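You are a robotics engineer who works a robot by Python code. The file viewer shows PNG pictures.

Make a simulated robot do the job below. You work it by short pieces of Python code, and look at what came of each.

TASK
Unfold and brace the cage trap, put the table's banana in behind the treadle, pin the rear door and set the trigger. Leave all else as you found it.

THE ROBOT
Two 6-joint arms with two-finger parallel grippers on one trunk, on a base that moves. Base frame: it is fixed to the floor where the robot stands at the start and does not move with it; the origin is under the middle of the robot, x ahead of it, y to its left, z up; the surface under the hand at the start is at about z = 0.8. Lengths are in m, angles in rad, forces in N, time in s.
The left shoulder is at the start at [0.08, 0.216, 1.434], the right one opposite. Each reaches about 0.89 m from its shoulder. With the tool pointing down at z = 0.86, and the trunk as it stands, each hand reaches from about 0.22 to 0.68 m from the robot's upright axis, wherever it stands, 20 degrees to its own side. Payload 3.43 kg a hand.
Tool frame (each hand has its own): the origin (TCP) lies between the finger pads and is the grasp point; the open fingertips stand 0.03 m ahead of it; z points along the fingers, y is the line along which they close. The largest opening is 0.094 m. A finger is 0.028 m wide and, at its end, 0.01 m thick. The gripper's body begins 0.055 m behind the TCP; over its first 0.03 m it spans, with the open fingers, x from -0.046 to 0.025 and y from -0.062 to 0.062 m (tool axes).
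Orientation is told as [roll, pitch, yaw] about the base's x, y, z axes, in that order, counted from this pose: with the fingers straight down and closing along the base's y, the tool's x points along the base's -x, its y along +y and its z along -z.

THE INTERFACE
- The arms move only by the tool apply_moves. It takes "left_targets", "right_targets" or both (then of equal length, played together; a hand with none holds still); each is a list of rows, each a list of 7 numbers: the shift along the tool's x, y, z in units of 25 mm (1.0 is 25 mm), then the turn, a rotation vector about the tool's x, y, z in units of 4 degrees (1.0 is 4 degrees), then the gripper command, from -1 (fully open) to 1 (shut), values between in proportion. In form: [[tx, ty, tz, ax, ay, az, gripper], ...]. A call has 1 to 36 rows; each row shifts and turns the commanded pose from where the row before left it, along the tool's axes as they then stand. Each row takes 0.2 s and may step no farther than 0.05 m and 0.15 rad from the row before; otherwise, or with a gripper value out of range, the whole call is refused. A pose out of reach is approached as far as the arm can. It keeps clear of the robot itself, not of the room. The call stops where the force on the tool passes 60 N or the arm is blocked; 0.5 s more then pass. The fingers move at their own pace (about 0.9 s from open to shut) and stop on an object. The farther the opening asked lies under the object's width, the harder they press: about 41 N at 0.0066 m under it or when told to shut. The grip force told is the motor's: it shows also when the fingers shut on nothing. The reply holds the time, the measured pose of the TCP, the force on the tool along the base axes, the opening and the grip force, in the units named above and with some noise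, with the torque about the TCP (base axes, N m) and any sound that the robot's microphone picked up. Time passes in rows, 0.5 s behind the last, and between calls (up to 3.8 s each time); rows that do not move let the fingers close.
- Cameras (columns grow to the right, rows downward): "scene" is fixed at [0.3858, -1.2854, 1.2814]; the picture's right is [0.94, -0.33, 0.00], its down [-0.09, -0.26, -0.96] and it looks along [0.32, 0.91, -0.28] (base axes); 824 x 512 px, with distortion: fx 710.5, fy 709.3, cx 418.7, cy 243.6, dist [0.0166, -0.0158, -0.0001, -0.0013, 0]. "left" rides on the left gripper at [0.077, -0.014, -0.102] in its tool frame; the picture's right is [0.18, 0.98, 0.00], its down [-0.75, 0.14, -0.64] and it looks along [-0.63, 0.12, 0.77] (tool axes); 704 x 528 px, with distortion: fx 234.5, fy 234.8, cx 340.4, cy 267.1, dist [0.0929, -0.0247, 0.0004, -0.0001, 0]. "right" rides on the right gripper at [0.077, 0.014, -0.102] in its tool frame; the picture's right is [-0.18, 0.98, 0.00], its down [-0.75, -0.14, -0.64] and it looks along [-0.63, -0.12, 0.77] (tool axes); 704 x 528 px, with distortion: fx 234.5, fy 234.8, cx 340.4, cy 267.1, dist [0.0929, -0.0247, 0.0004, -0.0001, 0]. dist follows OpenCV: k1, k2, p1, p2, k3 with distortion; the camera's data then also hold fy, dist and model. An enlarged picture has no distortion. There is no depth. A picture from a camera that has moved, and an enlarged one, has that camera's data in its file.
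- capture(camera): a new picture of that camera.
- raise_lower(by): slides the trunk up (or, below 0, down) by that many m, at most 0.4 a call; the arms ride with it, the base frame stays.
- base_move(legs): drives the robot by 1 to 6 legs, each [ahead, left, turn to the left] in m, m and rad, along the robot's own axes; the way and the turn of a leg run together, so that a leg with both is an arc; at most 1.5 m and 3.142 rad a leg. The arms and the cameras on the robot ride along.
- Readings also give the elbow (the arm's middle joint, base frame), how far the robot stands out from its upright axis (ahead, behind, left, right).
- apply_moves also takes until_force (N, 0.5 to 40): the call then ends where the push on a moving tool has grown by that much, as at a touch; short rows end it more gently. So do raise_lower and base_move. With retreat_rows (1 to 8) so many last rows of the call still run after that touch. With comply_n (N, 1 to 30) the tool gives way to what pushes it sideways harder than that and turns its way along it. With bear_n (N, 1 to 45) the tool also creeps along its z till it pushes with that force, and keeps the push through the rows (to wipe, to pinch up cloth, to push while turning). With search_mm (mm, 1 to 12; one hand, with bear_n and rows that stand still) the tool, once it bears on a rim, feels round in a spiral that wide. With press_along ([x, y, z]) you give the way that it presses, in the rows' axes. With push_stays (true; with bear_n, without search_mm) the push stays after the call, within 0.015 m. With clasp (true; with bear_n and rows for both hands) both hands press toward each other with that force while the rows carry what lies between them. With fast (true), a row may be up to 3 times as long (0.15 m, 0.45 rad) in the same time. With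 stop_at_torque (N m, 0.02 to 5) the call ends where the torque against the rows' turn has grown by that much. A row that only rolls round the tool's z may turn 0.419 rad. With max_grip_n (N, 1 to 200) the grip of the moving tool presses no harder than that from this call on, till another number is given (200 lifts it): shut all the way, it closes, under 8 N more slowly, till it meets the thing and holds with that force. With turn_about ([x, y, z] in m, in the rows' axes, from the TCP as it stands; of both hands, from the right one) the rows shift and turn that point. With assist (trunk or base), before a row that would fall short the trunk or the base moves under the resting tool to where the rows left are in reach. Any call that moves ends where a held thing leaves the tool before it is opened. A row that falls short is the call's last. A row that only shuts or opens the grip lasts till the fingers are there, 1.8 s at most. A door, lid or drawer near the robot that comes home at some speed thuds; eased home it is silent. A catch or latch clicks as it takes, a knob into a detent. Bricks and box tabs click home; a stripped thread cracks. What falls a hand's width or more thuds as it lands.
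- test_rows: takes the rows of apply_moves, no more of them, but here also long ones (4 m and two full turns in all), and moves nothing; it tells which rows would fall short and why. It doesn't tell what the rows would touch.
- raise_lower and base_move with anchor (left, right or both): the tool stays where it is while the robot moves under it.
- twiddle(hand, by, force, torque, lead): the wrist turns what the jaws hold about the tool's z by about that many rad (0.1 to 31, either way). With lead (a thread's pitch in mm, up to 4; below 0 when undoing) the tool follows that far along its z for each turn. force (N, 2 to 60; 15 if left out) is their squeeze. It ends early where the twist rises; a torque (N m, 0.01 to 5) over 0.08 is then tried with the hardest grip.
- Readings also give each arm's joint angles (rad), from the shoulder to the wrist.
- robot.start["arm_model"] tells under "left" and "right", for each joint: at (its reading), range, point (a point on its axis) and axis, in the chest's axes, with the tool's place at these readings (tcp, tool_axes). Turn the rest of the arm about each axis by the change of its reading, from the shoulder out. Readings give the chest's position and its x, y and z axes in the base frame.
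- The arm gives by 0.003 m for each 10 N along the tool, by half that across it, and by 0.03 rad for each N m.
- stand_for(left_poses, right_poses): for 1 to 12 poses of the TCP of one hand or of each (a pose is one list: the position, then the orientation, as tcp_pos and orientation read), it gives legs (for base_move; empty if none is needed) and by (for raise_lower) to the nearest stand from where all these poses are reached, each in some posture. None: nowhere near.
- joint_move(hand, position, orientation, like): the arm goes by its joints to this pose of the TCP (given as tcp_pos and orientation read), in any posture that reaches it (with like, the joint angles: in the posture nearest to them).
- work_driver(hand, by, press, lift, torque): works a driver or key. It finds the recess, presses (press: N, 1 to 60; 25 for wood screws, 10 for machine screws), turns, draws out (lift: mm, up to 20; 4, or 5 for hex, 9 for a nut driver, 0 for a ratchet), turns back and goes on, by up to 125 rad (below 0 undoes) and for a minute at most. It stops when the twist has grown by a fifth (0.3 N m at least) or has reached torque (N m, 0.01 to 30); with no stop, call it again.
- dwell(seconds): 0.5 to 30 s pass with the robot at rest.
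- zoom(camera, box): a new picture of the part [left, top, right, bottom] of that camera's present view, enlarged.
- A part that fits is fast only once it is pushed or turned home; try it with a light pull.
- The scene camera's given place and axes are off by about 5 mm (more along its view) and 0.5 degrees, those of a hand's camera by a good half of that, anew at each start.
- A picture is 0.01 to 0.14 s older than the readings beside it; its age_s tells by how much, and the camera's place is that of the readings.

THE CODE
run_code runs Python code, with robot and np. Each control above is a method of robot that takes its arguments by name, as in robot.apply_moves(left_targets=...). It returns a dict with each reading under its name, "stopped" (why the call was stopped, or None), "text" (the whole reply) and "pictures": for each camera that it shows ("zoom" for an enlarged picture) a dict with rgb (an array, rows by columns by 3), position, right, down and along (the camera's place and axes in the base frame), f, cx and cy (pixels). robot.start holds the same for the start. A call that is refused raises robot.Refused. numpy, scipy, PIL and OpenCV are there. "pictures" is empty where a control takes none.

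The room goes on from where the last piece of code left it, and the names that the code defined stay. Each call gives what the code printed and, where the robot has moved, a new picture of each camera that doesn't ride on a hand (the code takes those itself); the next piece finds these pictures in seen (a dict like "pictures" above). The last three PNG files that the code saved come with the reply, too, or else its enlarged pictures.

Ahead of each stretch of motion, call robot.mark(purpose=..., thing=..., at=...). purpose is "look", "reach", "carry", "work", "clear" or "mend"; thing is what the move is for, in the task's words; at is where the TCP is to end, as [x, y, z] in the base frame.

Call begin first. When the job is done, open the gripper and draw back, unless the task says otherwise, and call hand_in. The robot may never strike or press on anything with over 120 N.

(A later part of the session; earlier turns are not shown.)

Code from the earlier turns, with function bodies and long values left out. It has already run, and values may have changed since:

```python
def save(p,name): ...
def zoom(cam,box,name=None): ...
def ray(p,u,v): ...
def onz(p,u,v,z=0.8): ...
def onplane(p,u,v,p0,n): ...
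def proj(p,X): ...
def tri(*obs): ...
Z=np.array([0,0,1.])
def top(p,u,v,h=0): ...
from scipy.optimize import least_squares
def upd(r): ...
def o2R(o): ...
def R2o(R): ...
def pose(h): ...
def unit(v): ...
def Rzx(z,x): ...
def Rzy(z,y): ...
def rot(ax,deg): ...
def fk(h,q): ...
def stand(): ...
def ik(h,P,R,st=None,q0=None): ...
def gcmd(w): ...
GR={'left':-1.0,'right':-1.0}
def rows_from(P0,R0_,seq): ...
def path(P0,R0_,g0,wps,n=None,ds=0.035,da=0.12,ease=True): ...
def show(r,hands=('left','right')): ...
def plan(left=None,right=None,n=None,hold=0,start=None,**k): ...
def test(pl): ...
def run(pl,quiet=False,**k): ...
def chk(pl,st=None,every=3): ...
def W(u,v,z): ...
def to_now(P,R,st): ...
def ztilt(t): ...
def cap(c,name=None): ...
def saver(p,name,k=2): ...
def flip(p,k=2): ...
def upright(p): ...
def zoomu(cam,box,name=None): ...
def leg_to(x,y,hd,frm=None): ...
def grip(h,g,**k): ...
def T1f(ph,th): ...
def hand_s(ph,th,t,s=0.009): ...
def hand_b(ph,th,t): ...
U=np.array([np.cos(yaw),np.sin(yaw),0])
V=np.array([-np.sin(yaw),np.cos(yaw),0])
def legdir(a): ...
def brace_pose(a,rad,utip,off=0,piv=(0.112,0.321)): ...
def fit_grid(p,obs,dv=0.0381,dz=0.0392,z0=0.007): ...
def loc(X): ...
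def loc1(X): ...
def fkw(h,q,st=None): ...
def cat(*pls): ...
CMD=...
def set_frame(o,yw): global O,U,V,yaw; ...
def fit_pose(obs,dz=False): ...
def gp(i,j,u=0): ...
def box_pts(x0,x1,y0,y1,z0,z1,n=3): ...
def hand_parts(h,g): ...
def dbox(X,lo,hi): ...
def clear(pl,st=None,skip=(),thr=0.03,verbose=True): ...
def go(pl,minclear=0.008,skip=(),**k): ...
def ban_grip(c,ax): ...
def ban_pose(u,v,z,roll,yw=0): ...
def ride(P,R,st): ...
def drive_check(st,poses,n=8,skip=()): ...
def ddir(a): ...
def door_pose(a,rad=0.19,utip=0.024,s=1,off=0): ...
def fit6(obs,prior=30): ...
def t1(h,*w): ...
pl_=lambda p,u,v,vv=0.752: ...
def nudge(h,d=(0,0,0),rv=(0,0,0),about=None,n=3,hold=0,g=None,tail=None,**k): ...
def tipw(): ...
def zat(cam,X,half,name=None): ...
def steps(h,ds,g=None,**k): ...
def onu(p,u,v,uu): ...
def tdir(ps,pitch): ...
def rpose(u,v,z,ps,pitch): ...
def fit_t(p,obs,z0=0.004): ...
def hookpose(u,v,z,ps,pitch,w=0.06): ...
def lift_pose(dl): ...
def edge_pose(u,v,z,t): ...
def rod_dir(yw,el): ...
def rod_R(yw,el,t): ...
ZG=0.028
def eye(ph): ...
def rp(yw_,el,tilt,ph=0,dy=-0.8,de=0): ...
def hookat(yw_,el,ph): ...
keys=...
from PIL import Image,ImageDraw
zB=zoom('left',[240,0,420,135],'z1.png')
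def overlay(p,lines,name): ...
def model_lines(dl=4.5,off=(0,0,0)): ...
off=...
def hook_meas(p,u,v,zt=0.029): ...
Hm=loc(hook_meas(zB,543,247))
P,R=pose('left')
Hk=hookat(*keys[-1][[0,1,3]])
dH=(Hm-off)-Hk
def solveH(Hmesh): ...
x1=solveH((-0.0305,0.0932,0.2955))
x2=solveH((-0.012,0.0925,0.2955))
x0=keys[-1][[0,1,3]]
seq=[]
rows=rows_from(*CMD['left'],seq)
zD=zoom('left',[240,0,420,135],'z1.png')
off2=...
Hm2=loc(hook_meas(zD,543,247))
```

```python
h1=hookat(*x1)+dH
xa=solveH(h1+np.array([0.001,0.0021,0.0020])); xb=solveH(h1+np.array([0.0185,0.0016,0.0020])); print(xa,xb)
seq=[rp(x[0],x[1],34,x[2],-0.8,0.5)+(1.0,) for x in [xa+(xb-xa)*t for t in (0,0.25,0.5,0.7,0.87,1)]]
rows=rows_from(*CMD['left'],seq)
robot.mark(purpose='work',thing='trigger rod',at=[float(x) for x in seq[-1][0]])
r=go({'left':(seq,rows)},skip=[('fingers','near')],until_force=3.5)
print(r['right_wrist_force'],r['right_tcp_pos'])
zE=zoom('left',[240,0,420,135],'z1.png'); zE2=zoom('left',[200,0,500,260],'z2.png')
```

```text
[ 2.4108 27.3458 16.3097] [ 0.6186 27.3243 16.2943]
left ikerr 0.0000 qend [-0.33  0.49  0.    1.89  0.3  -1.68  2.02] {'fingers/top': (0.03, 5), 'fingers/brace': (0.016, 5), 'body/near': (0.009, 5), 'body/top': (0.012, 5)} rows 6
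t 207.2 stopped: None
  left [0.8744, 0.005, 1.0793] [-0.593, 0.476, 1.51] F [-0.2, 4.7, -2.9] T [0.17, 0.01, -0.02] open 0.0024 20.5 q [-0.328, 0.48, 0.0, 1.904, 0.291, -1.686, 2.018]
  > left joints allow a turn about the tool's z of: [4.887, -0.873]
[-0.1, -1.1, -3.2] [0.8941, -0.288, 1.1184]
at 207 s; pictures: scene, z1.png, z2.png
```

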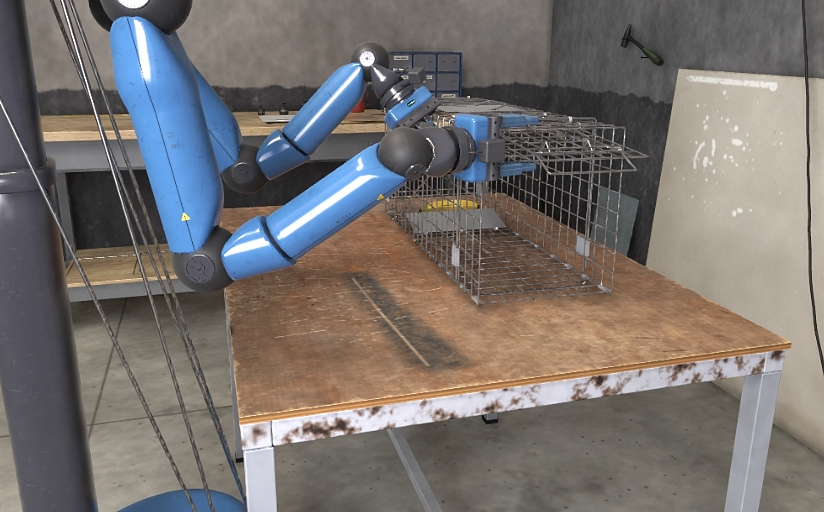

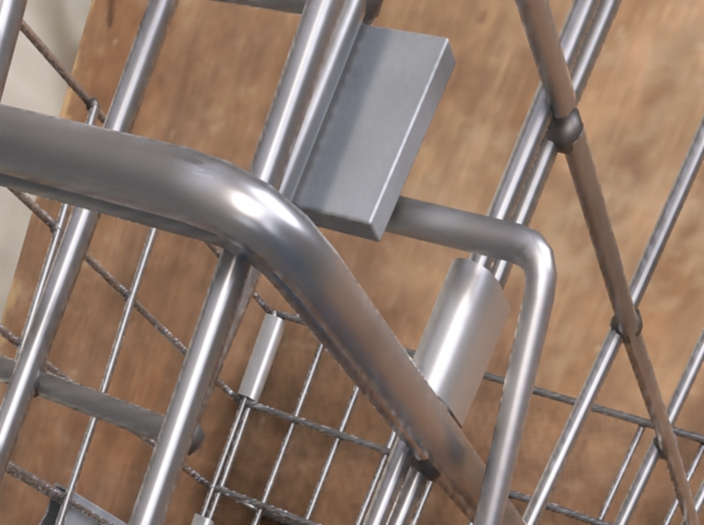

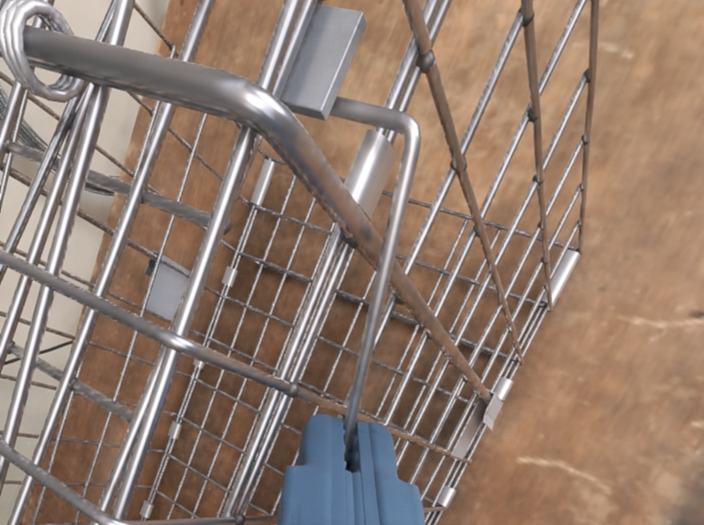

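```python
off3=fit_t(zE2,[(2,7,427,62),(2,6,458,165),(2,5,479,230),(1,6,528,8),(1,5,535,114),(1,4,541,184),(3,7,351,240)],z0=0.009)
Hm3=loc(hook_meas(zE,543,247)); print('bend',Hm3,Hm3-off3)
for uu in (0.003,0.004,0.005):
    print(uu,'bot rear',onu(zE,380,240,uu+off3[0])-off3,'bot front',onu(zE,456,62,uu+off3[0])-off3)
for nm,a,b,c in [('tab rear',(240,165),(238,216),(380,240)),('tab front',(297,18),(300,42),(456,62)),('2,7',(403,82),(421,105),(566,131)),('3,7',(302,372),(307,433),(426,463)),('sleeve',(342,205),(350,252),(480,277))]:
    X,e=tri((zB,*a),(zD,*b),(zE,*c)); print(nm,loc(X),e)
print('hinge upper',onu(zE,520,165,-0.003),onu(zD,378,150,-0.003))
P,R=pose('left'); print('G',loc(P+R[:,2]*ZG),'cmd',loc(CMD['left'][0]+CMD['left'][1][:,2]*ZG))
z1=zoom('left',[280,140,400,230],'z1.png')
zs3=zoom('scene',[380,195,430,226],'z3.png')
```

```text
offset [-0.0047  0.0036  0.0012] rms 3.7315926388511933
bend [-0.0137  0.0978  0.2936] [-0.009   0.0942  0.2924]
0.003 bot rear [0.003  0.1025 0.3026] bot front [0.003  0.0853 0.3016]
0.004 bot rear [0.004  0.1018 0.3013] bot front [0.004  0.0844 0.3003]
0.005 bot rear [0.005  0.1012 0.3   ] bot front [0.005  0.0835 0.299 ]
tab rear [0.0046 0.1008 0.295 ] [0.001  0.0001 0.001 ]
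tab front [0.0056 0.0814 0.293 ] [0.001  0.0003 0.0008]
2,7 [-0.0014  0.0761  0.2779] [0.0008 0.0003 0.0009]
3,7 [-0.0012  0.1153  0.2772] [0.001  0.0002 0.0011]
sleeve [0.0009 0.0937 0.2788] [0.0013 0.0001 0.0012]
hinge upper [-0.003   0.087   0.2872] [-0.003   0.0858  0.2851]
G [-0.0144  0.1678  0.2587] cmd [-0.0137  0.1651  0.2587]
at 207 s; pictures: z1.png, z3.png
```

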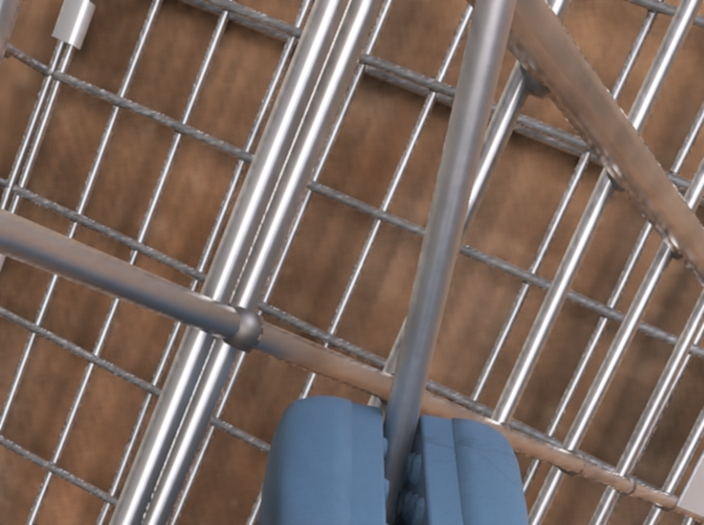

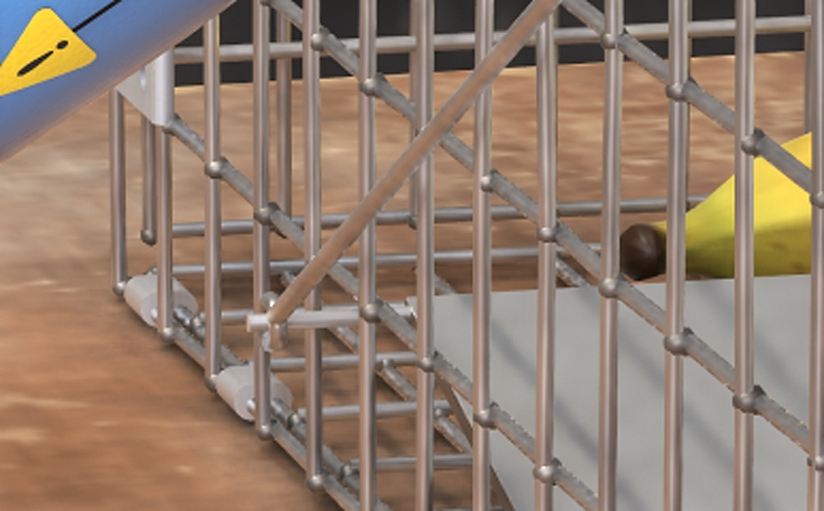

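```python
P,R=pose('left')
robot.mark(purpose='work',thing='trigger rod',at=[float(x) for x in P-0.004*Z])
r=steps('left',[(0.0004,-0.0002,-0.001)]*3+[(0,-0.0004,-0.001)]*4,until_force=4.0)
P2,R2=pose('left'); print(loc(P2)-loc(P))
zF=zoom('left',[240,0,420,135],'z1.png'); zs3=zoom('scene',[380,195,430,226],'z3.png')
```

```text
t 208.9 stopped: None
  left [0.8761, 0.0022, 1.0722] [-0.598, 0.473, 1.506] F [0.1, 4.3, 1.1] T [0.25, -0.05, 0.0] open 0.0024 21.0 q [-0.333, 0.473, 0.0, 1.894, 0.286, -1.667, 2.012]
  > left joints allow a turn about the tool's z of: [4.887, -0.873]
[ 0.0019 -0.0027 -0.0071]
at 209 s; pictures: scene, z1.png, z3.png
```

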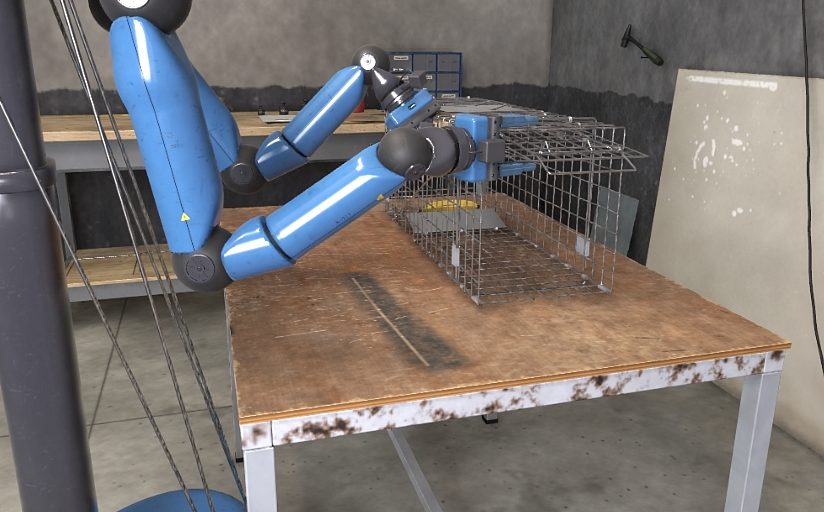

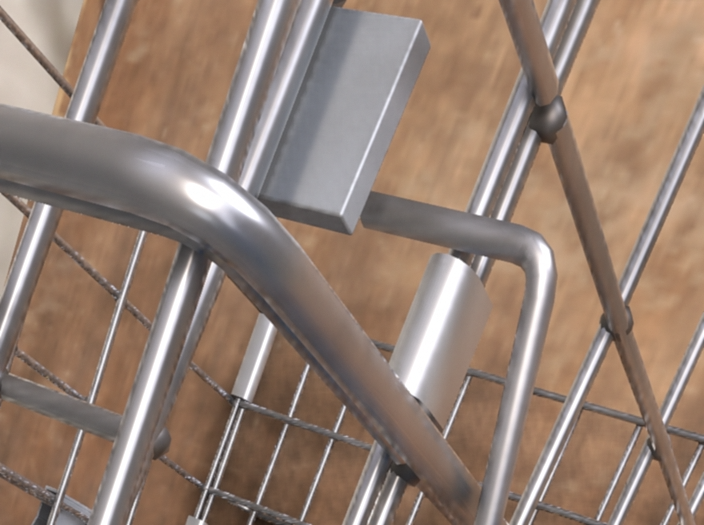

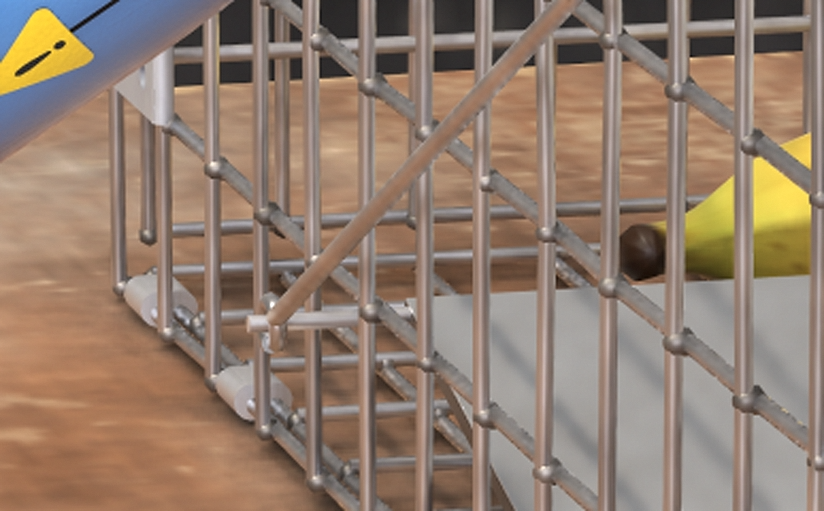

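```python
seq=[lift_pose(d)[:2]+(GR['right'],) for d in (4.9,5.5,6.1,6.6,7.0,7.4,7.8,8.3,8.9,9.4,9.4,9.4)]
rows=rows_from(*CMD['right'],seq)
print(np.round(rows[0],3), CMD['right'][0], lift_pose(4.5)[0])
robot.mark(purpose='work',thing='front door',at=[float(x) for x in seq[-1][0]])
r=go({'right':(seq,rows)})
print(r['left_wrist_force'],r['left_ft_torque'])
zG=zoom('left',[240,0,420,135],'z1.png'); pR=cap('right'); save(upright(pR),'r.png')
```

```text
[ 0.008 -0.107  0.003  0.     0.     0.    -0.277] [ 0.8945 -0.2868  1.1185] [ 0.8945 -0.2868  1.1185]
right ikerr 0.0000 qend [ 0.41  0.    0.    2.07  0.91 -0.75  0.81] {} rows 12
t 211.4 stopped: None
  right [0.8957, -0.2838, 1.0867] [1.561, -0.001, -1.298] F [0.4, 1.2, 0.3] T [-0.03, 0.01, -0.02] open 0.0609 0.1 q [0.4, 0.01, 0.0, 2.068, 0.902, -0.747, 0.815]
  > left_mean force: [0.49, 3.41, 0.1]
  > right_mean force: [0.12, -0.1, 0.12]
  > right joints allow a turn about the tool's z of: [2.094, -3.84]
[0.7, 3.0, -0.8] [0.25, -0.08, 0.01]
at 211 s; pictures: scene, z1.png, r.png
```

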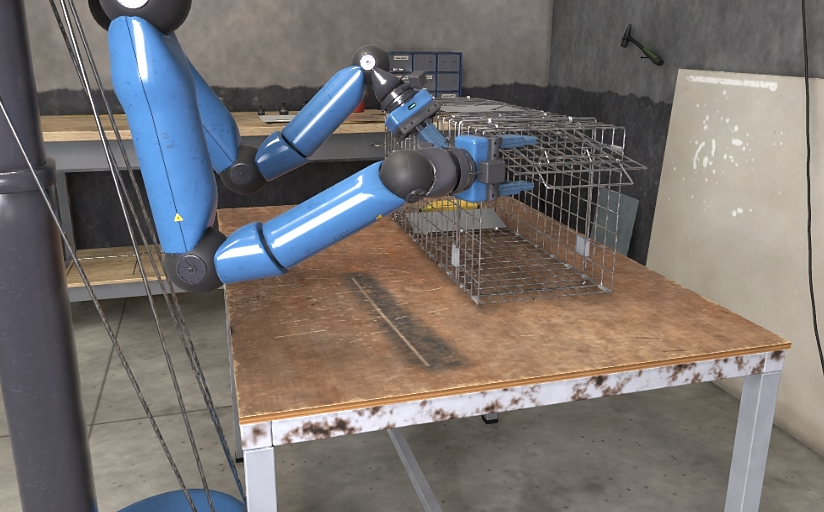

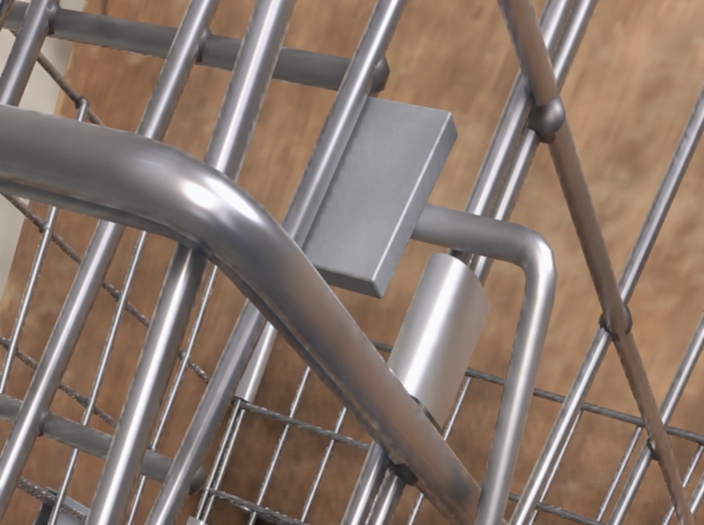

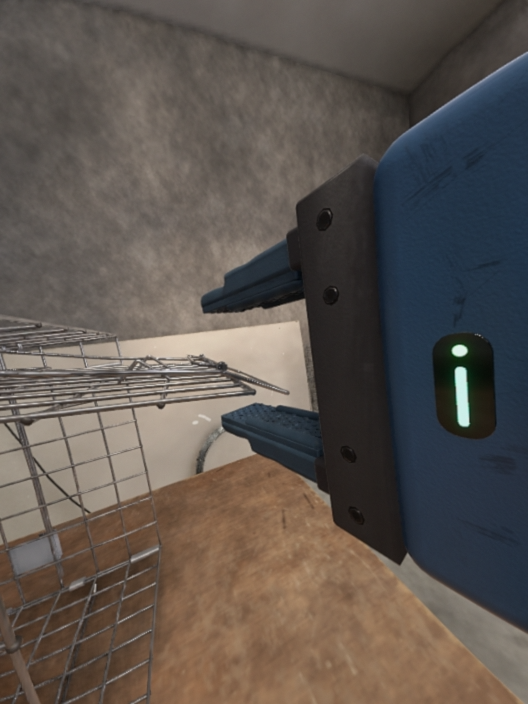

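```python
P,R=pose('left'); g1=gcmd(0.0085)
robot.mark(purpose='clear',thing='trigger rod',at=[float(x) for x in P-R[:,2]*0.07])
seq=[(P,R,g1)]+[(P-R[:,2]*s,R,g) for s,g in [(0.003,g1),(0.009,g1),(0.02,g1),(0.038,gcmd(0.02)),(0.057,gcmd(0.035)),(0.07,gcmd(0.045))]]
r=go({'left':(seq,rows_from(P,R,seq))},skip=[('fingers','near')],minclear=0.004)
print(r['right_wrist_force'])
zH=zat('left',W(0,0.094,0.292),60,'z1.png'); pR=cap('right'); save(upright(pR),'r.png'); zs2=zoom('scene',[380,170,540,270],'z2.png')
```

```text
left ikerr 0.0000 qend [-0.29  0.49  0.    2.08  0.33 -1.87  2.05] {'fingers/top': (0.021, 5), 'fingers/brace': (0.016, 0), 'body/near': (0.005, 0), 'body/top': (0.009, 0)} rows 7
t 213.9 stopped: None
  left [0.8359, 0.0297, 1.1231] [-0.598, 0.49, 1.499] F [0.0, 0.0, 0.5] T [0.03, 0.0, 0.02] open 0.0454 0.1 q [-0.279, 0.482, 0.0, 2.093, 0.351, -1.869, 2.053]
  > left joints allow a turn about the tool's z of: [5.061, -0.873]
[0.3, -0.3, 0.4]
at 214 s; pictures: scene, z1.png, r.png, z2.png
```

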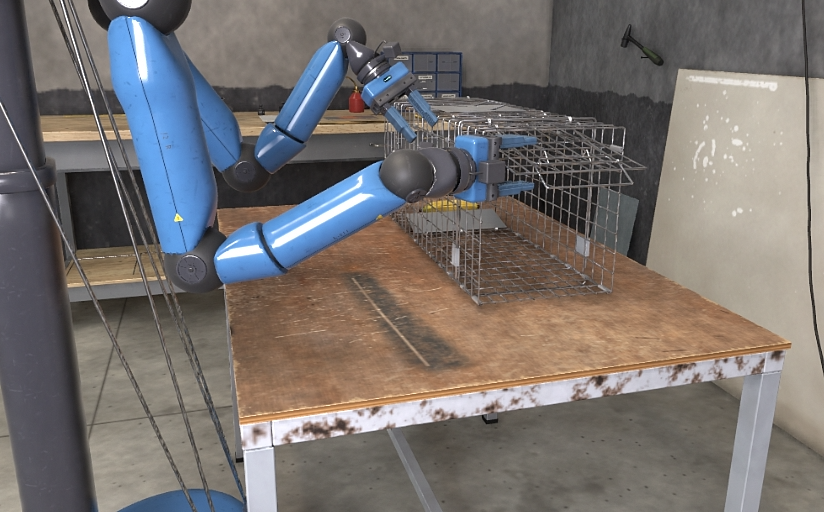

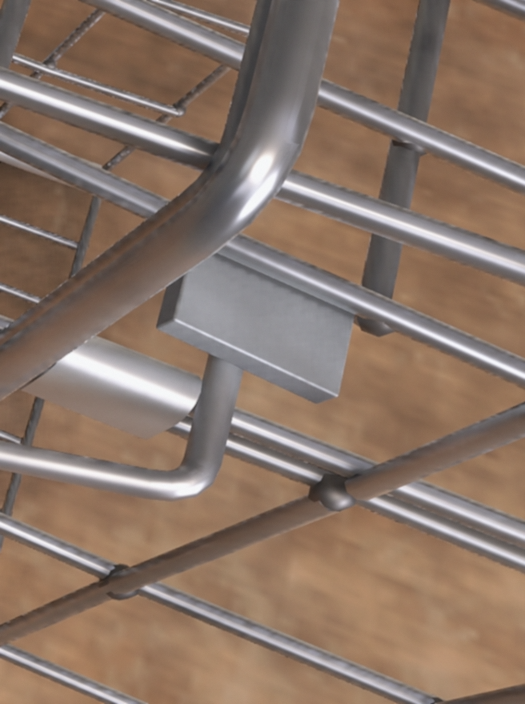

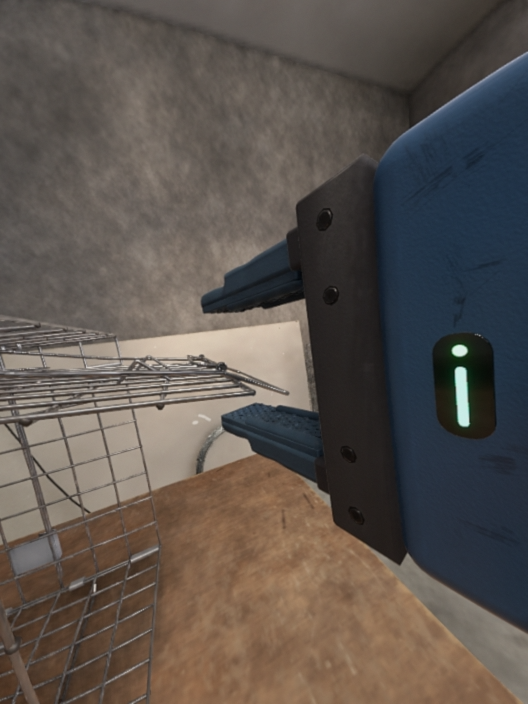

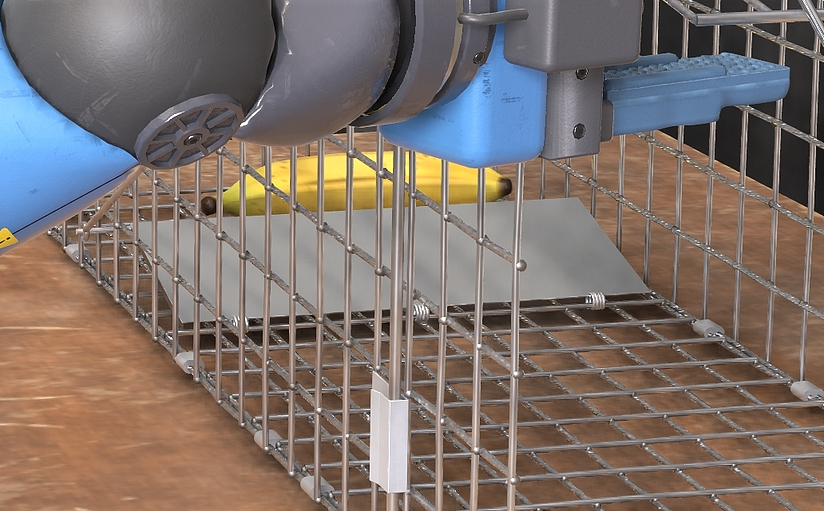

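```python
r=upd(robot.dwell(seconds=3)); show(r)
zI=zat('left',W(0,0.094,0.292),60,'z1.png')
PL,RL=pose('left'); PR,RR=pose('right')
pl=plan(left=[(PL-RL[:,2]*0.04-0.02*U,RL,gcmd(0.08)),(PL-RL[:,2]*0.07-0.07*U+0.05*V,RL,-1)],
        right=[(PR-RR[:,2]*0.06,RR,gcmd(0.075)),(PR-RR[:,2]*0.15-0.03*V,RR,-1)])
print(clear(pl)); print(robot.test_rows(**{h+'_targets':v[1] for h,v in pl.items()})['text'])
```

```text
t 216.9 stopped: None
  left [0.836, 0.0295, 1.1235] [-0.596, 0.486, 1.499] F [0.6, 0.5, -0.9] T [0.0, 0.03, 0.01] open 0.0454 0.1 q [-0.279, 0.483, 0.0, 2.093, 0.351, -1.871, 2.054]
  right [0.8954, -0.2851, 1.0871] [1.56, 0.0, -1.3] F [0.3, -0.1, 0.8] T [0.04, 0.01, 0.01] open 0.0609 0.0 q [0.4, 0.01, 0.0, 2.068, 0.902, -0.747, 0.815]
  > left_mean force: [-0.03, -0.1, 0.19]
  > right_mean force: [0.02, -0.03, -0.01]
left ikerr 0.0323 qend [-0.04  0.33  0.    2.5   0.61 -2.01  2.09] {} rows 6
right ikerr 0.0000 qend [ 0.88 -0.25  0.    2.33  1.28 -1.12  0.58] {} rows 6
0.03344207764183261
left hand would fall short: row 3, 4, 5, 6 (row 3: joint 5 at its end (1 is at the shoulder); short by 0.023 m and 0.0 rad; the last pose is in reach with the trunk moved by 0.1 m; with assist the robot looks for a place from which the rows are in reach)
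right hand would fall short: row 6 (row 6: the arm would meet the robot's body; short by 0.016 m and 0.0 rad; the last pose is in reach with the trunk moved by -0.05 m; with assist the robot looks for a place from which the rows are in reach)
at 217 s; pictures: scene, z1.png
```

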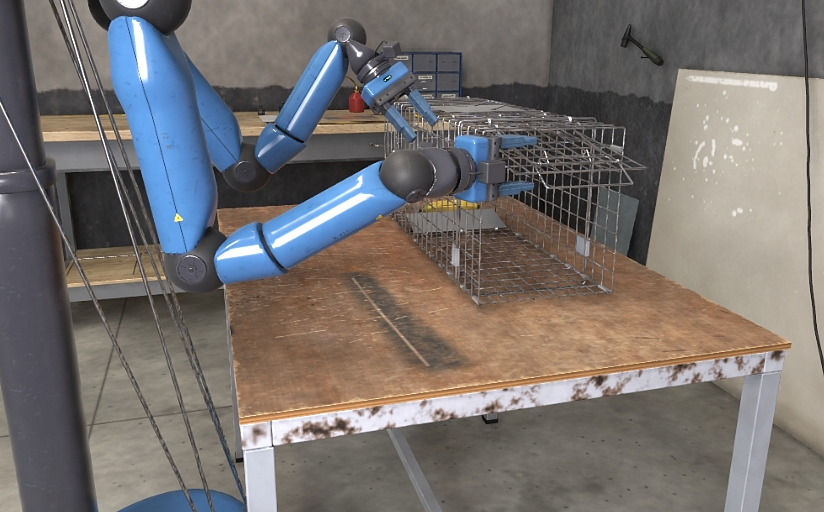

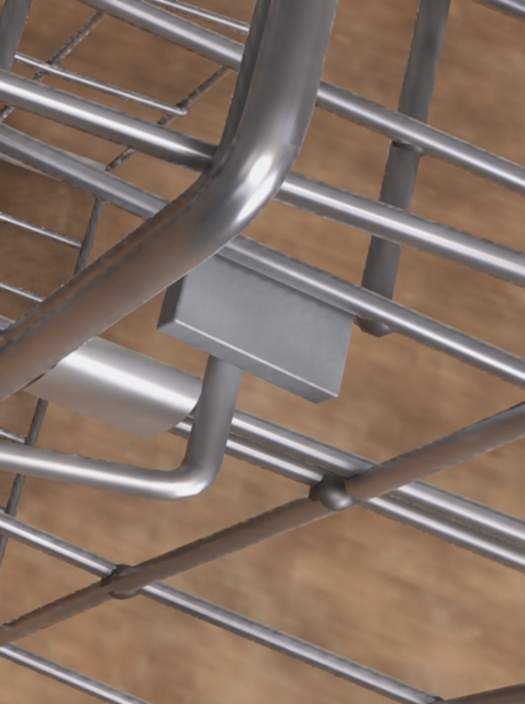

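```python
RL2=rod_R(0,15,48)
pl=plan(left=[(PL-0.085*U+0.06*V+0.005*Z,RL2,-1)],
        right=[(PR-RR[:,2]*0.06,RR,gcmd(0.075)),(PR-RR[:,2]*0.135-0.06*V,RR,-1)],n=8)
print(clear(pl)); print(robot.test_rows(**{h+'_targets':v[1] for h,v in pl.items()})['text'])
robot.mark(purpose='clear',thing='cage trap',at=[float(x) for x in pl['right'][0][-1][0]])
r=go(pl)
zs=zoom('scene',[360,80,680,310],'z1.png'); pL=cap('left'); save(upright(pL),'l.png'); pR=cap('right'); save(upright(pR),'r.png')
```

```text
left ikerr 0.0000 qend [-0.28  0.23  0.    2.5   0.1  -1.86  1.86] {'fingers/near': (0.029, 0)} rows 8
right ikerr 0.0000 qend [ 0.92 -0.17  0.    2.26  1.3  -1.15  0.58] {} rows 8
0.028808927967388608
every row is in reach
left ikerr 0.0000 qend [-0.28  0.23  0.    2.5   0.1  -1.86  1.86] {'fingers/near': (0.029, 0)} rows 8
right ikerr 0.0000 qend [ 0.92 -0.17  0.    2.26  1.3  -1.15  0.58] {} rows 8
t 219.1 stopped: None
  left [0.7558, 0.0949, 1.1299] [-0.836, 0.264, 1.508] F [-0.6, 0.7, 0.0] T [0.01, 0.0, 0.0] open 0.0939 0.1 q [-0.269, 0.234, 0.0, 2.498, 0.106, -1.868, 1.864]
  right [0.7607, -0.3802, 1.0892] [1.554, 0.002, -1.302] F [0.5, -0.7, 0.6] T [-0.02, 0.0, 0.02] open 0.0941 0.0 q [0.908, -0.173, 0.0, 2.267, 1.29, -1.15, 0.588]
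  > left joints allow a turn about the tool's z of: [4.712, -1.047]
  > right joints allow a turn about the tool's z of: [2.269, -3.491]
at 219 s; pictures: scene, z1.png, l.png, r.png
```

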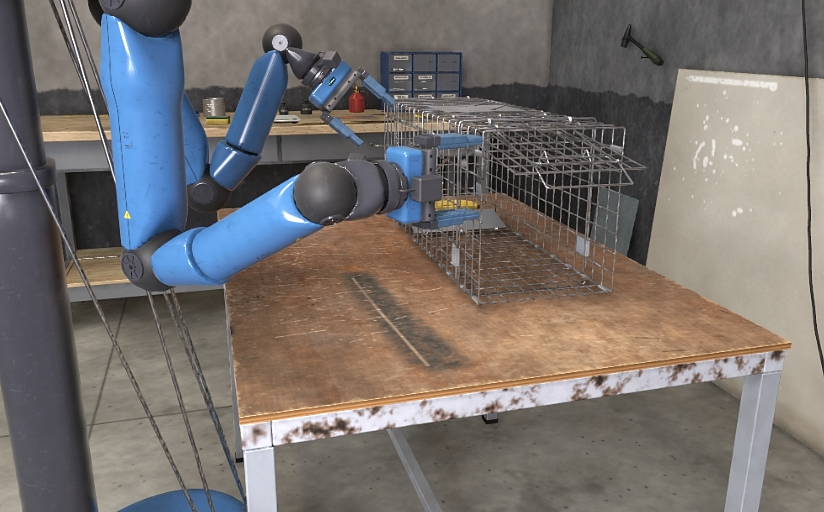

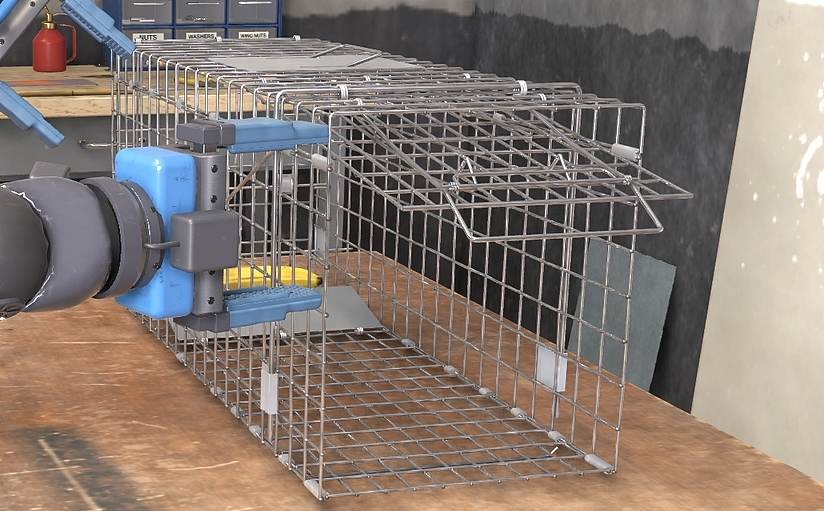

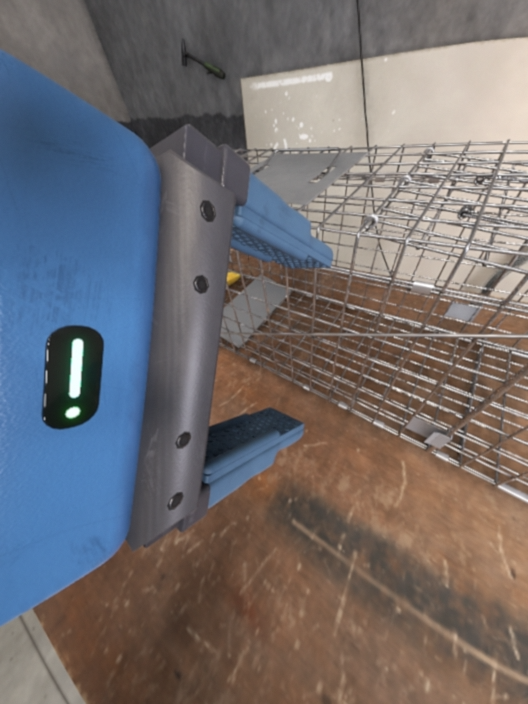

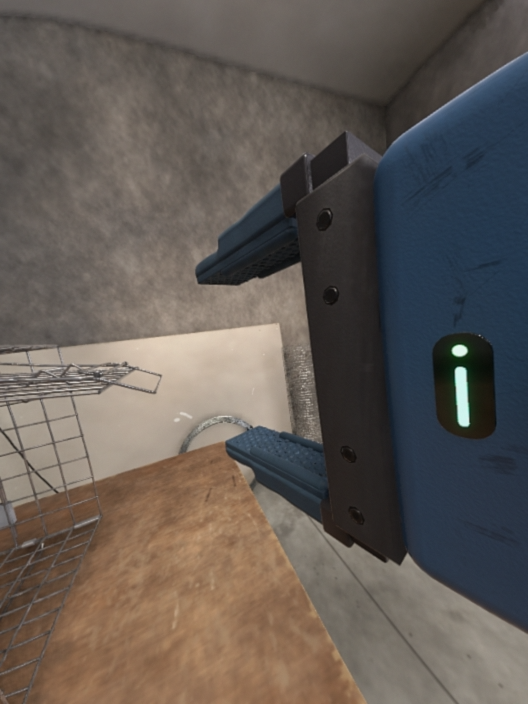

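```python
a=zat('left',W(0,0.12,0.085),40); b=zat('left',W(0.272,0.12,0.085),40)
c=zoom('scene',[430,165,510,215]); d=zat('left',W(0.12,0.6,0.03),60)
def side(ps,name,h=520):
    ims=[Image.fromarray(np.array(p['rgb'],np.uint8)) for p in ps]; ims=[i.resize((int(i.width*h/i.height),h)) for i in ims]
    out=Image.new('RGB',(sum(i.width for i in ims),h)); x=0
    for i in ims: out.paste(i,(x,0)); x+=i.width
    out.save(name)
side([a,b,d],'z1.png'); save(c,'z2.png')
```

```text
at 219 s; pictures: z1.png, z2.png
```

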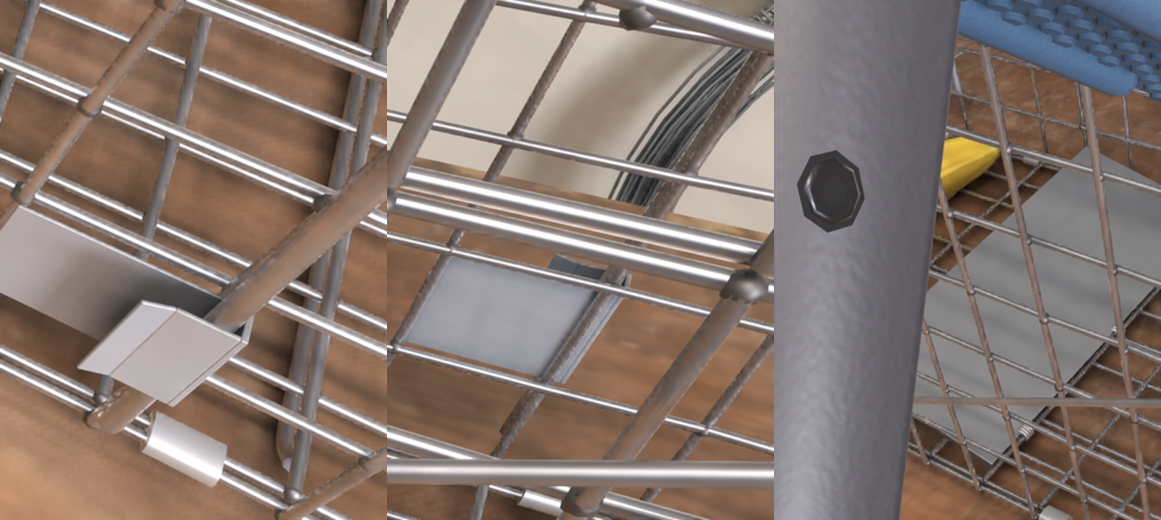

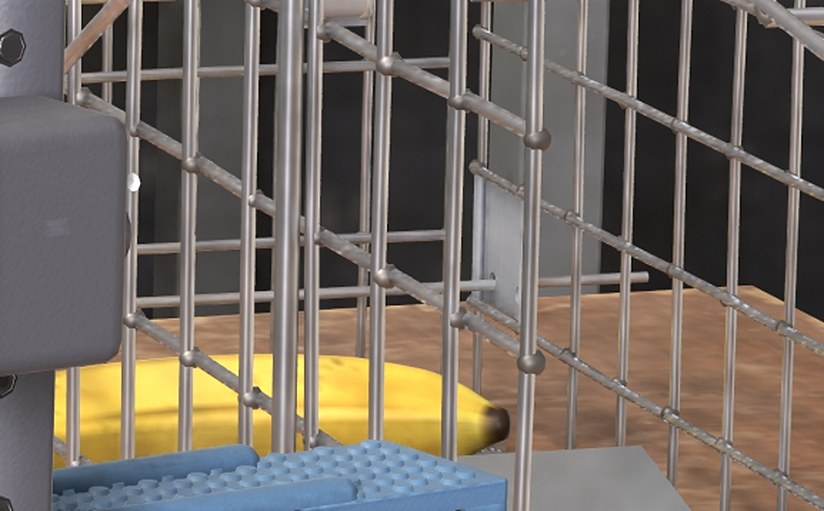

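Request:
hand_in()

```text
Handed in.
```

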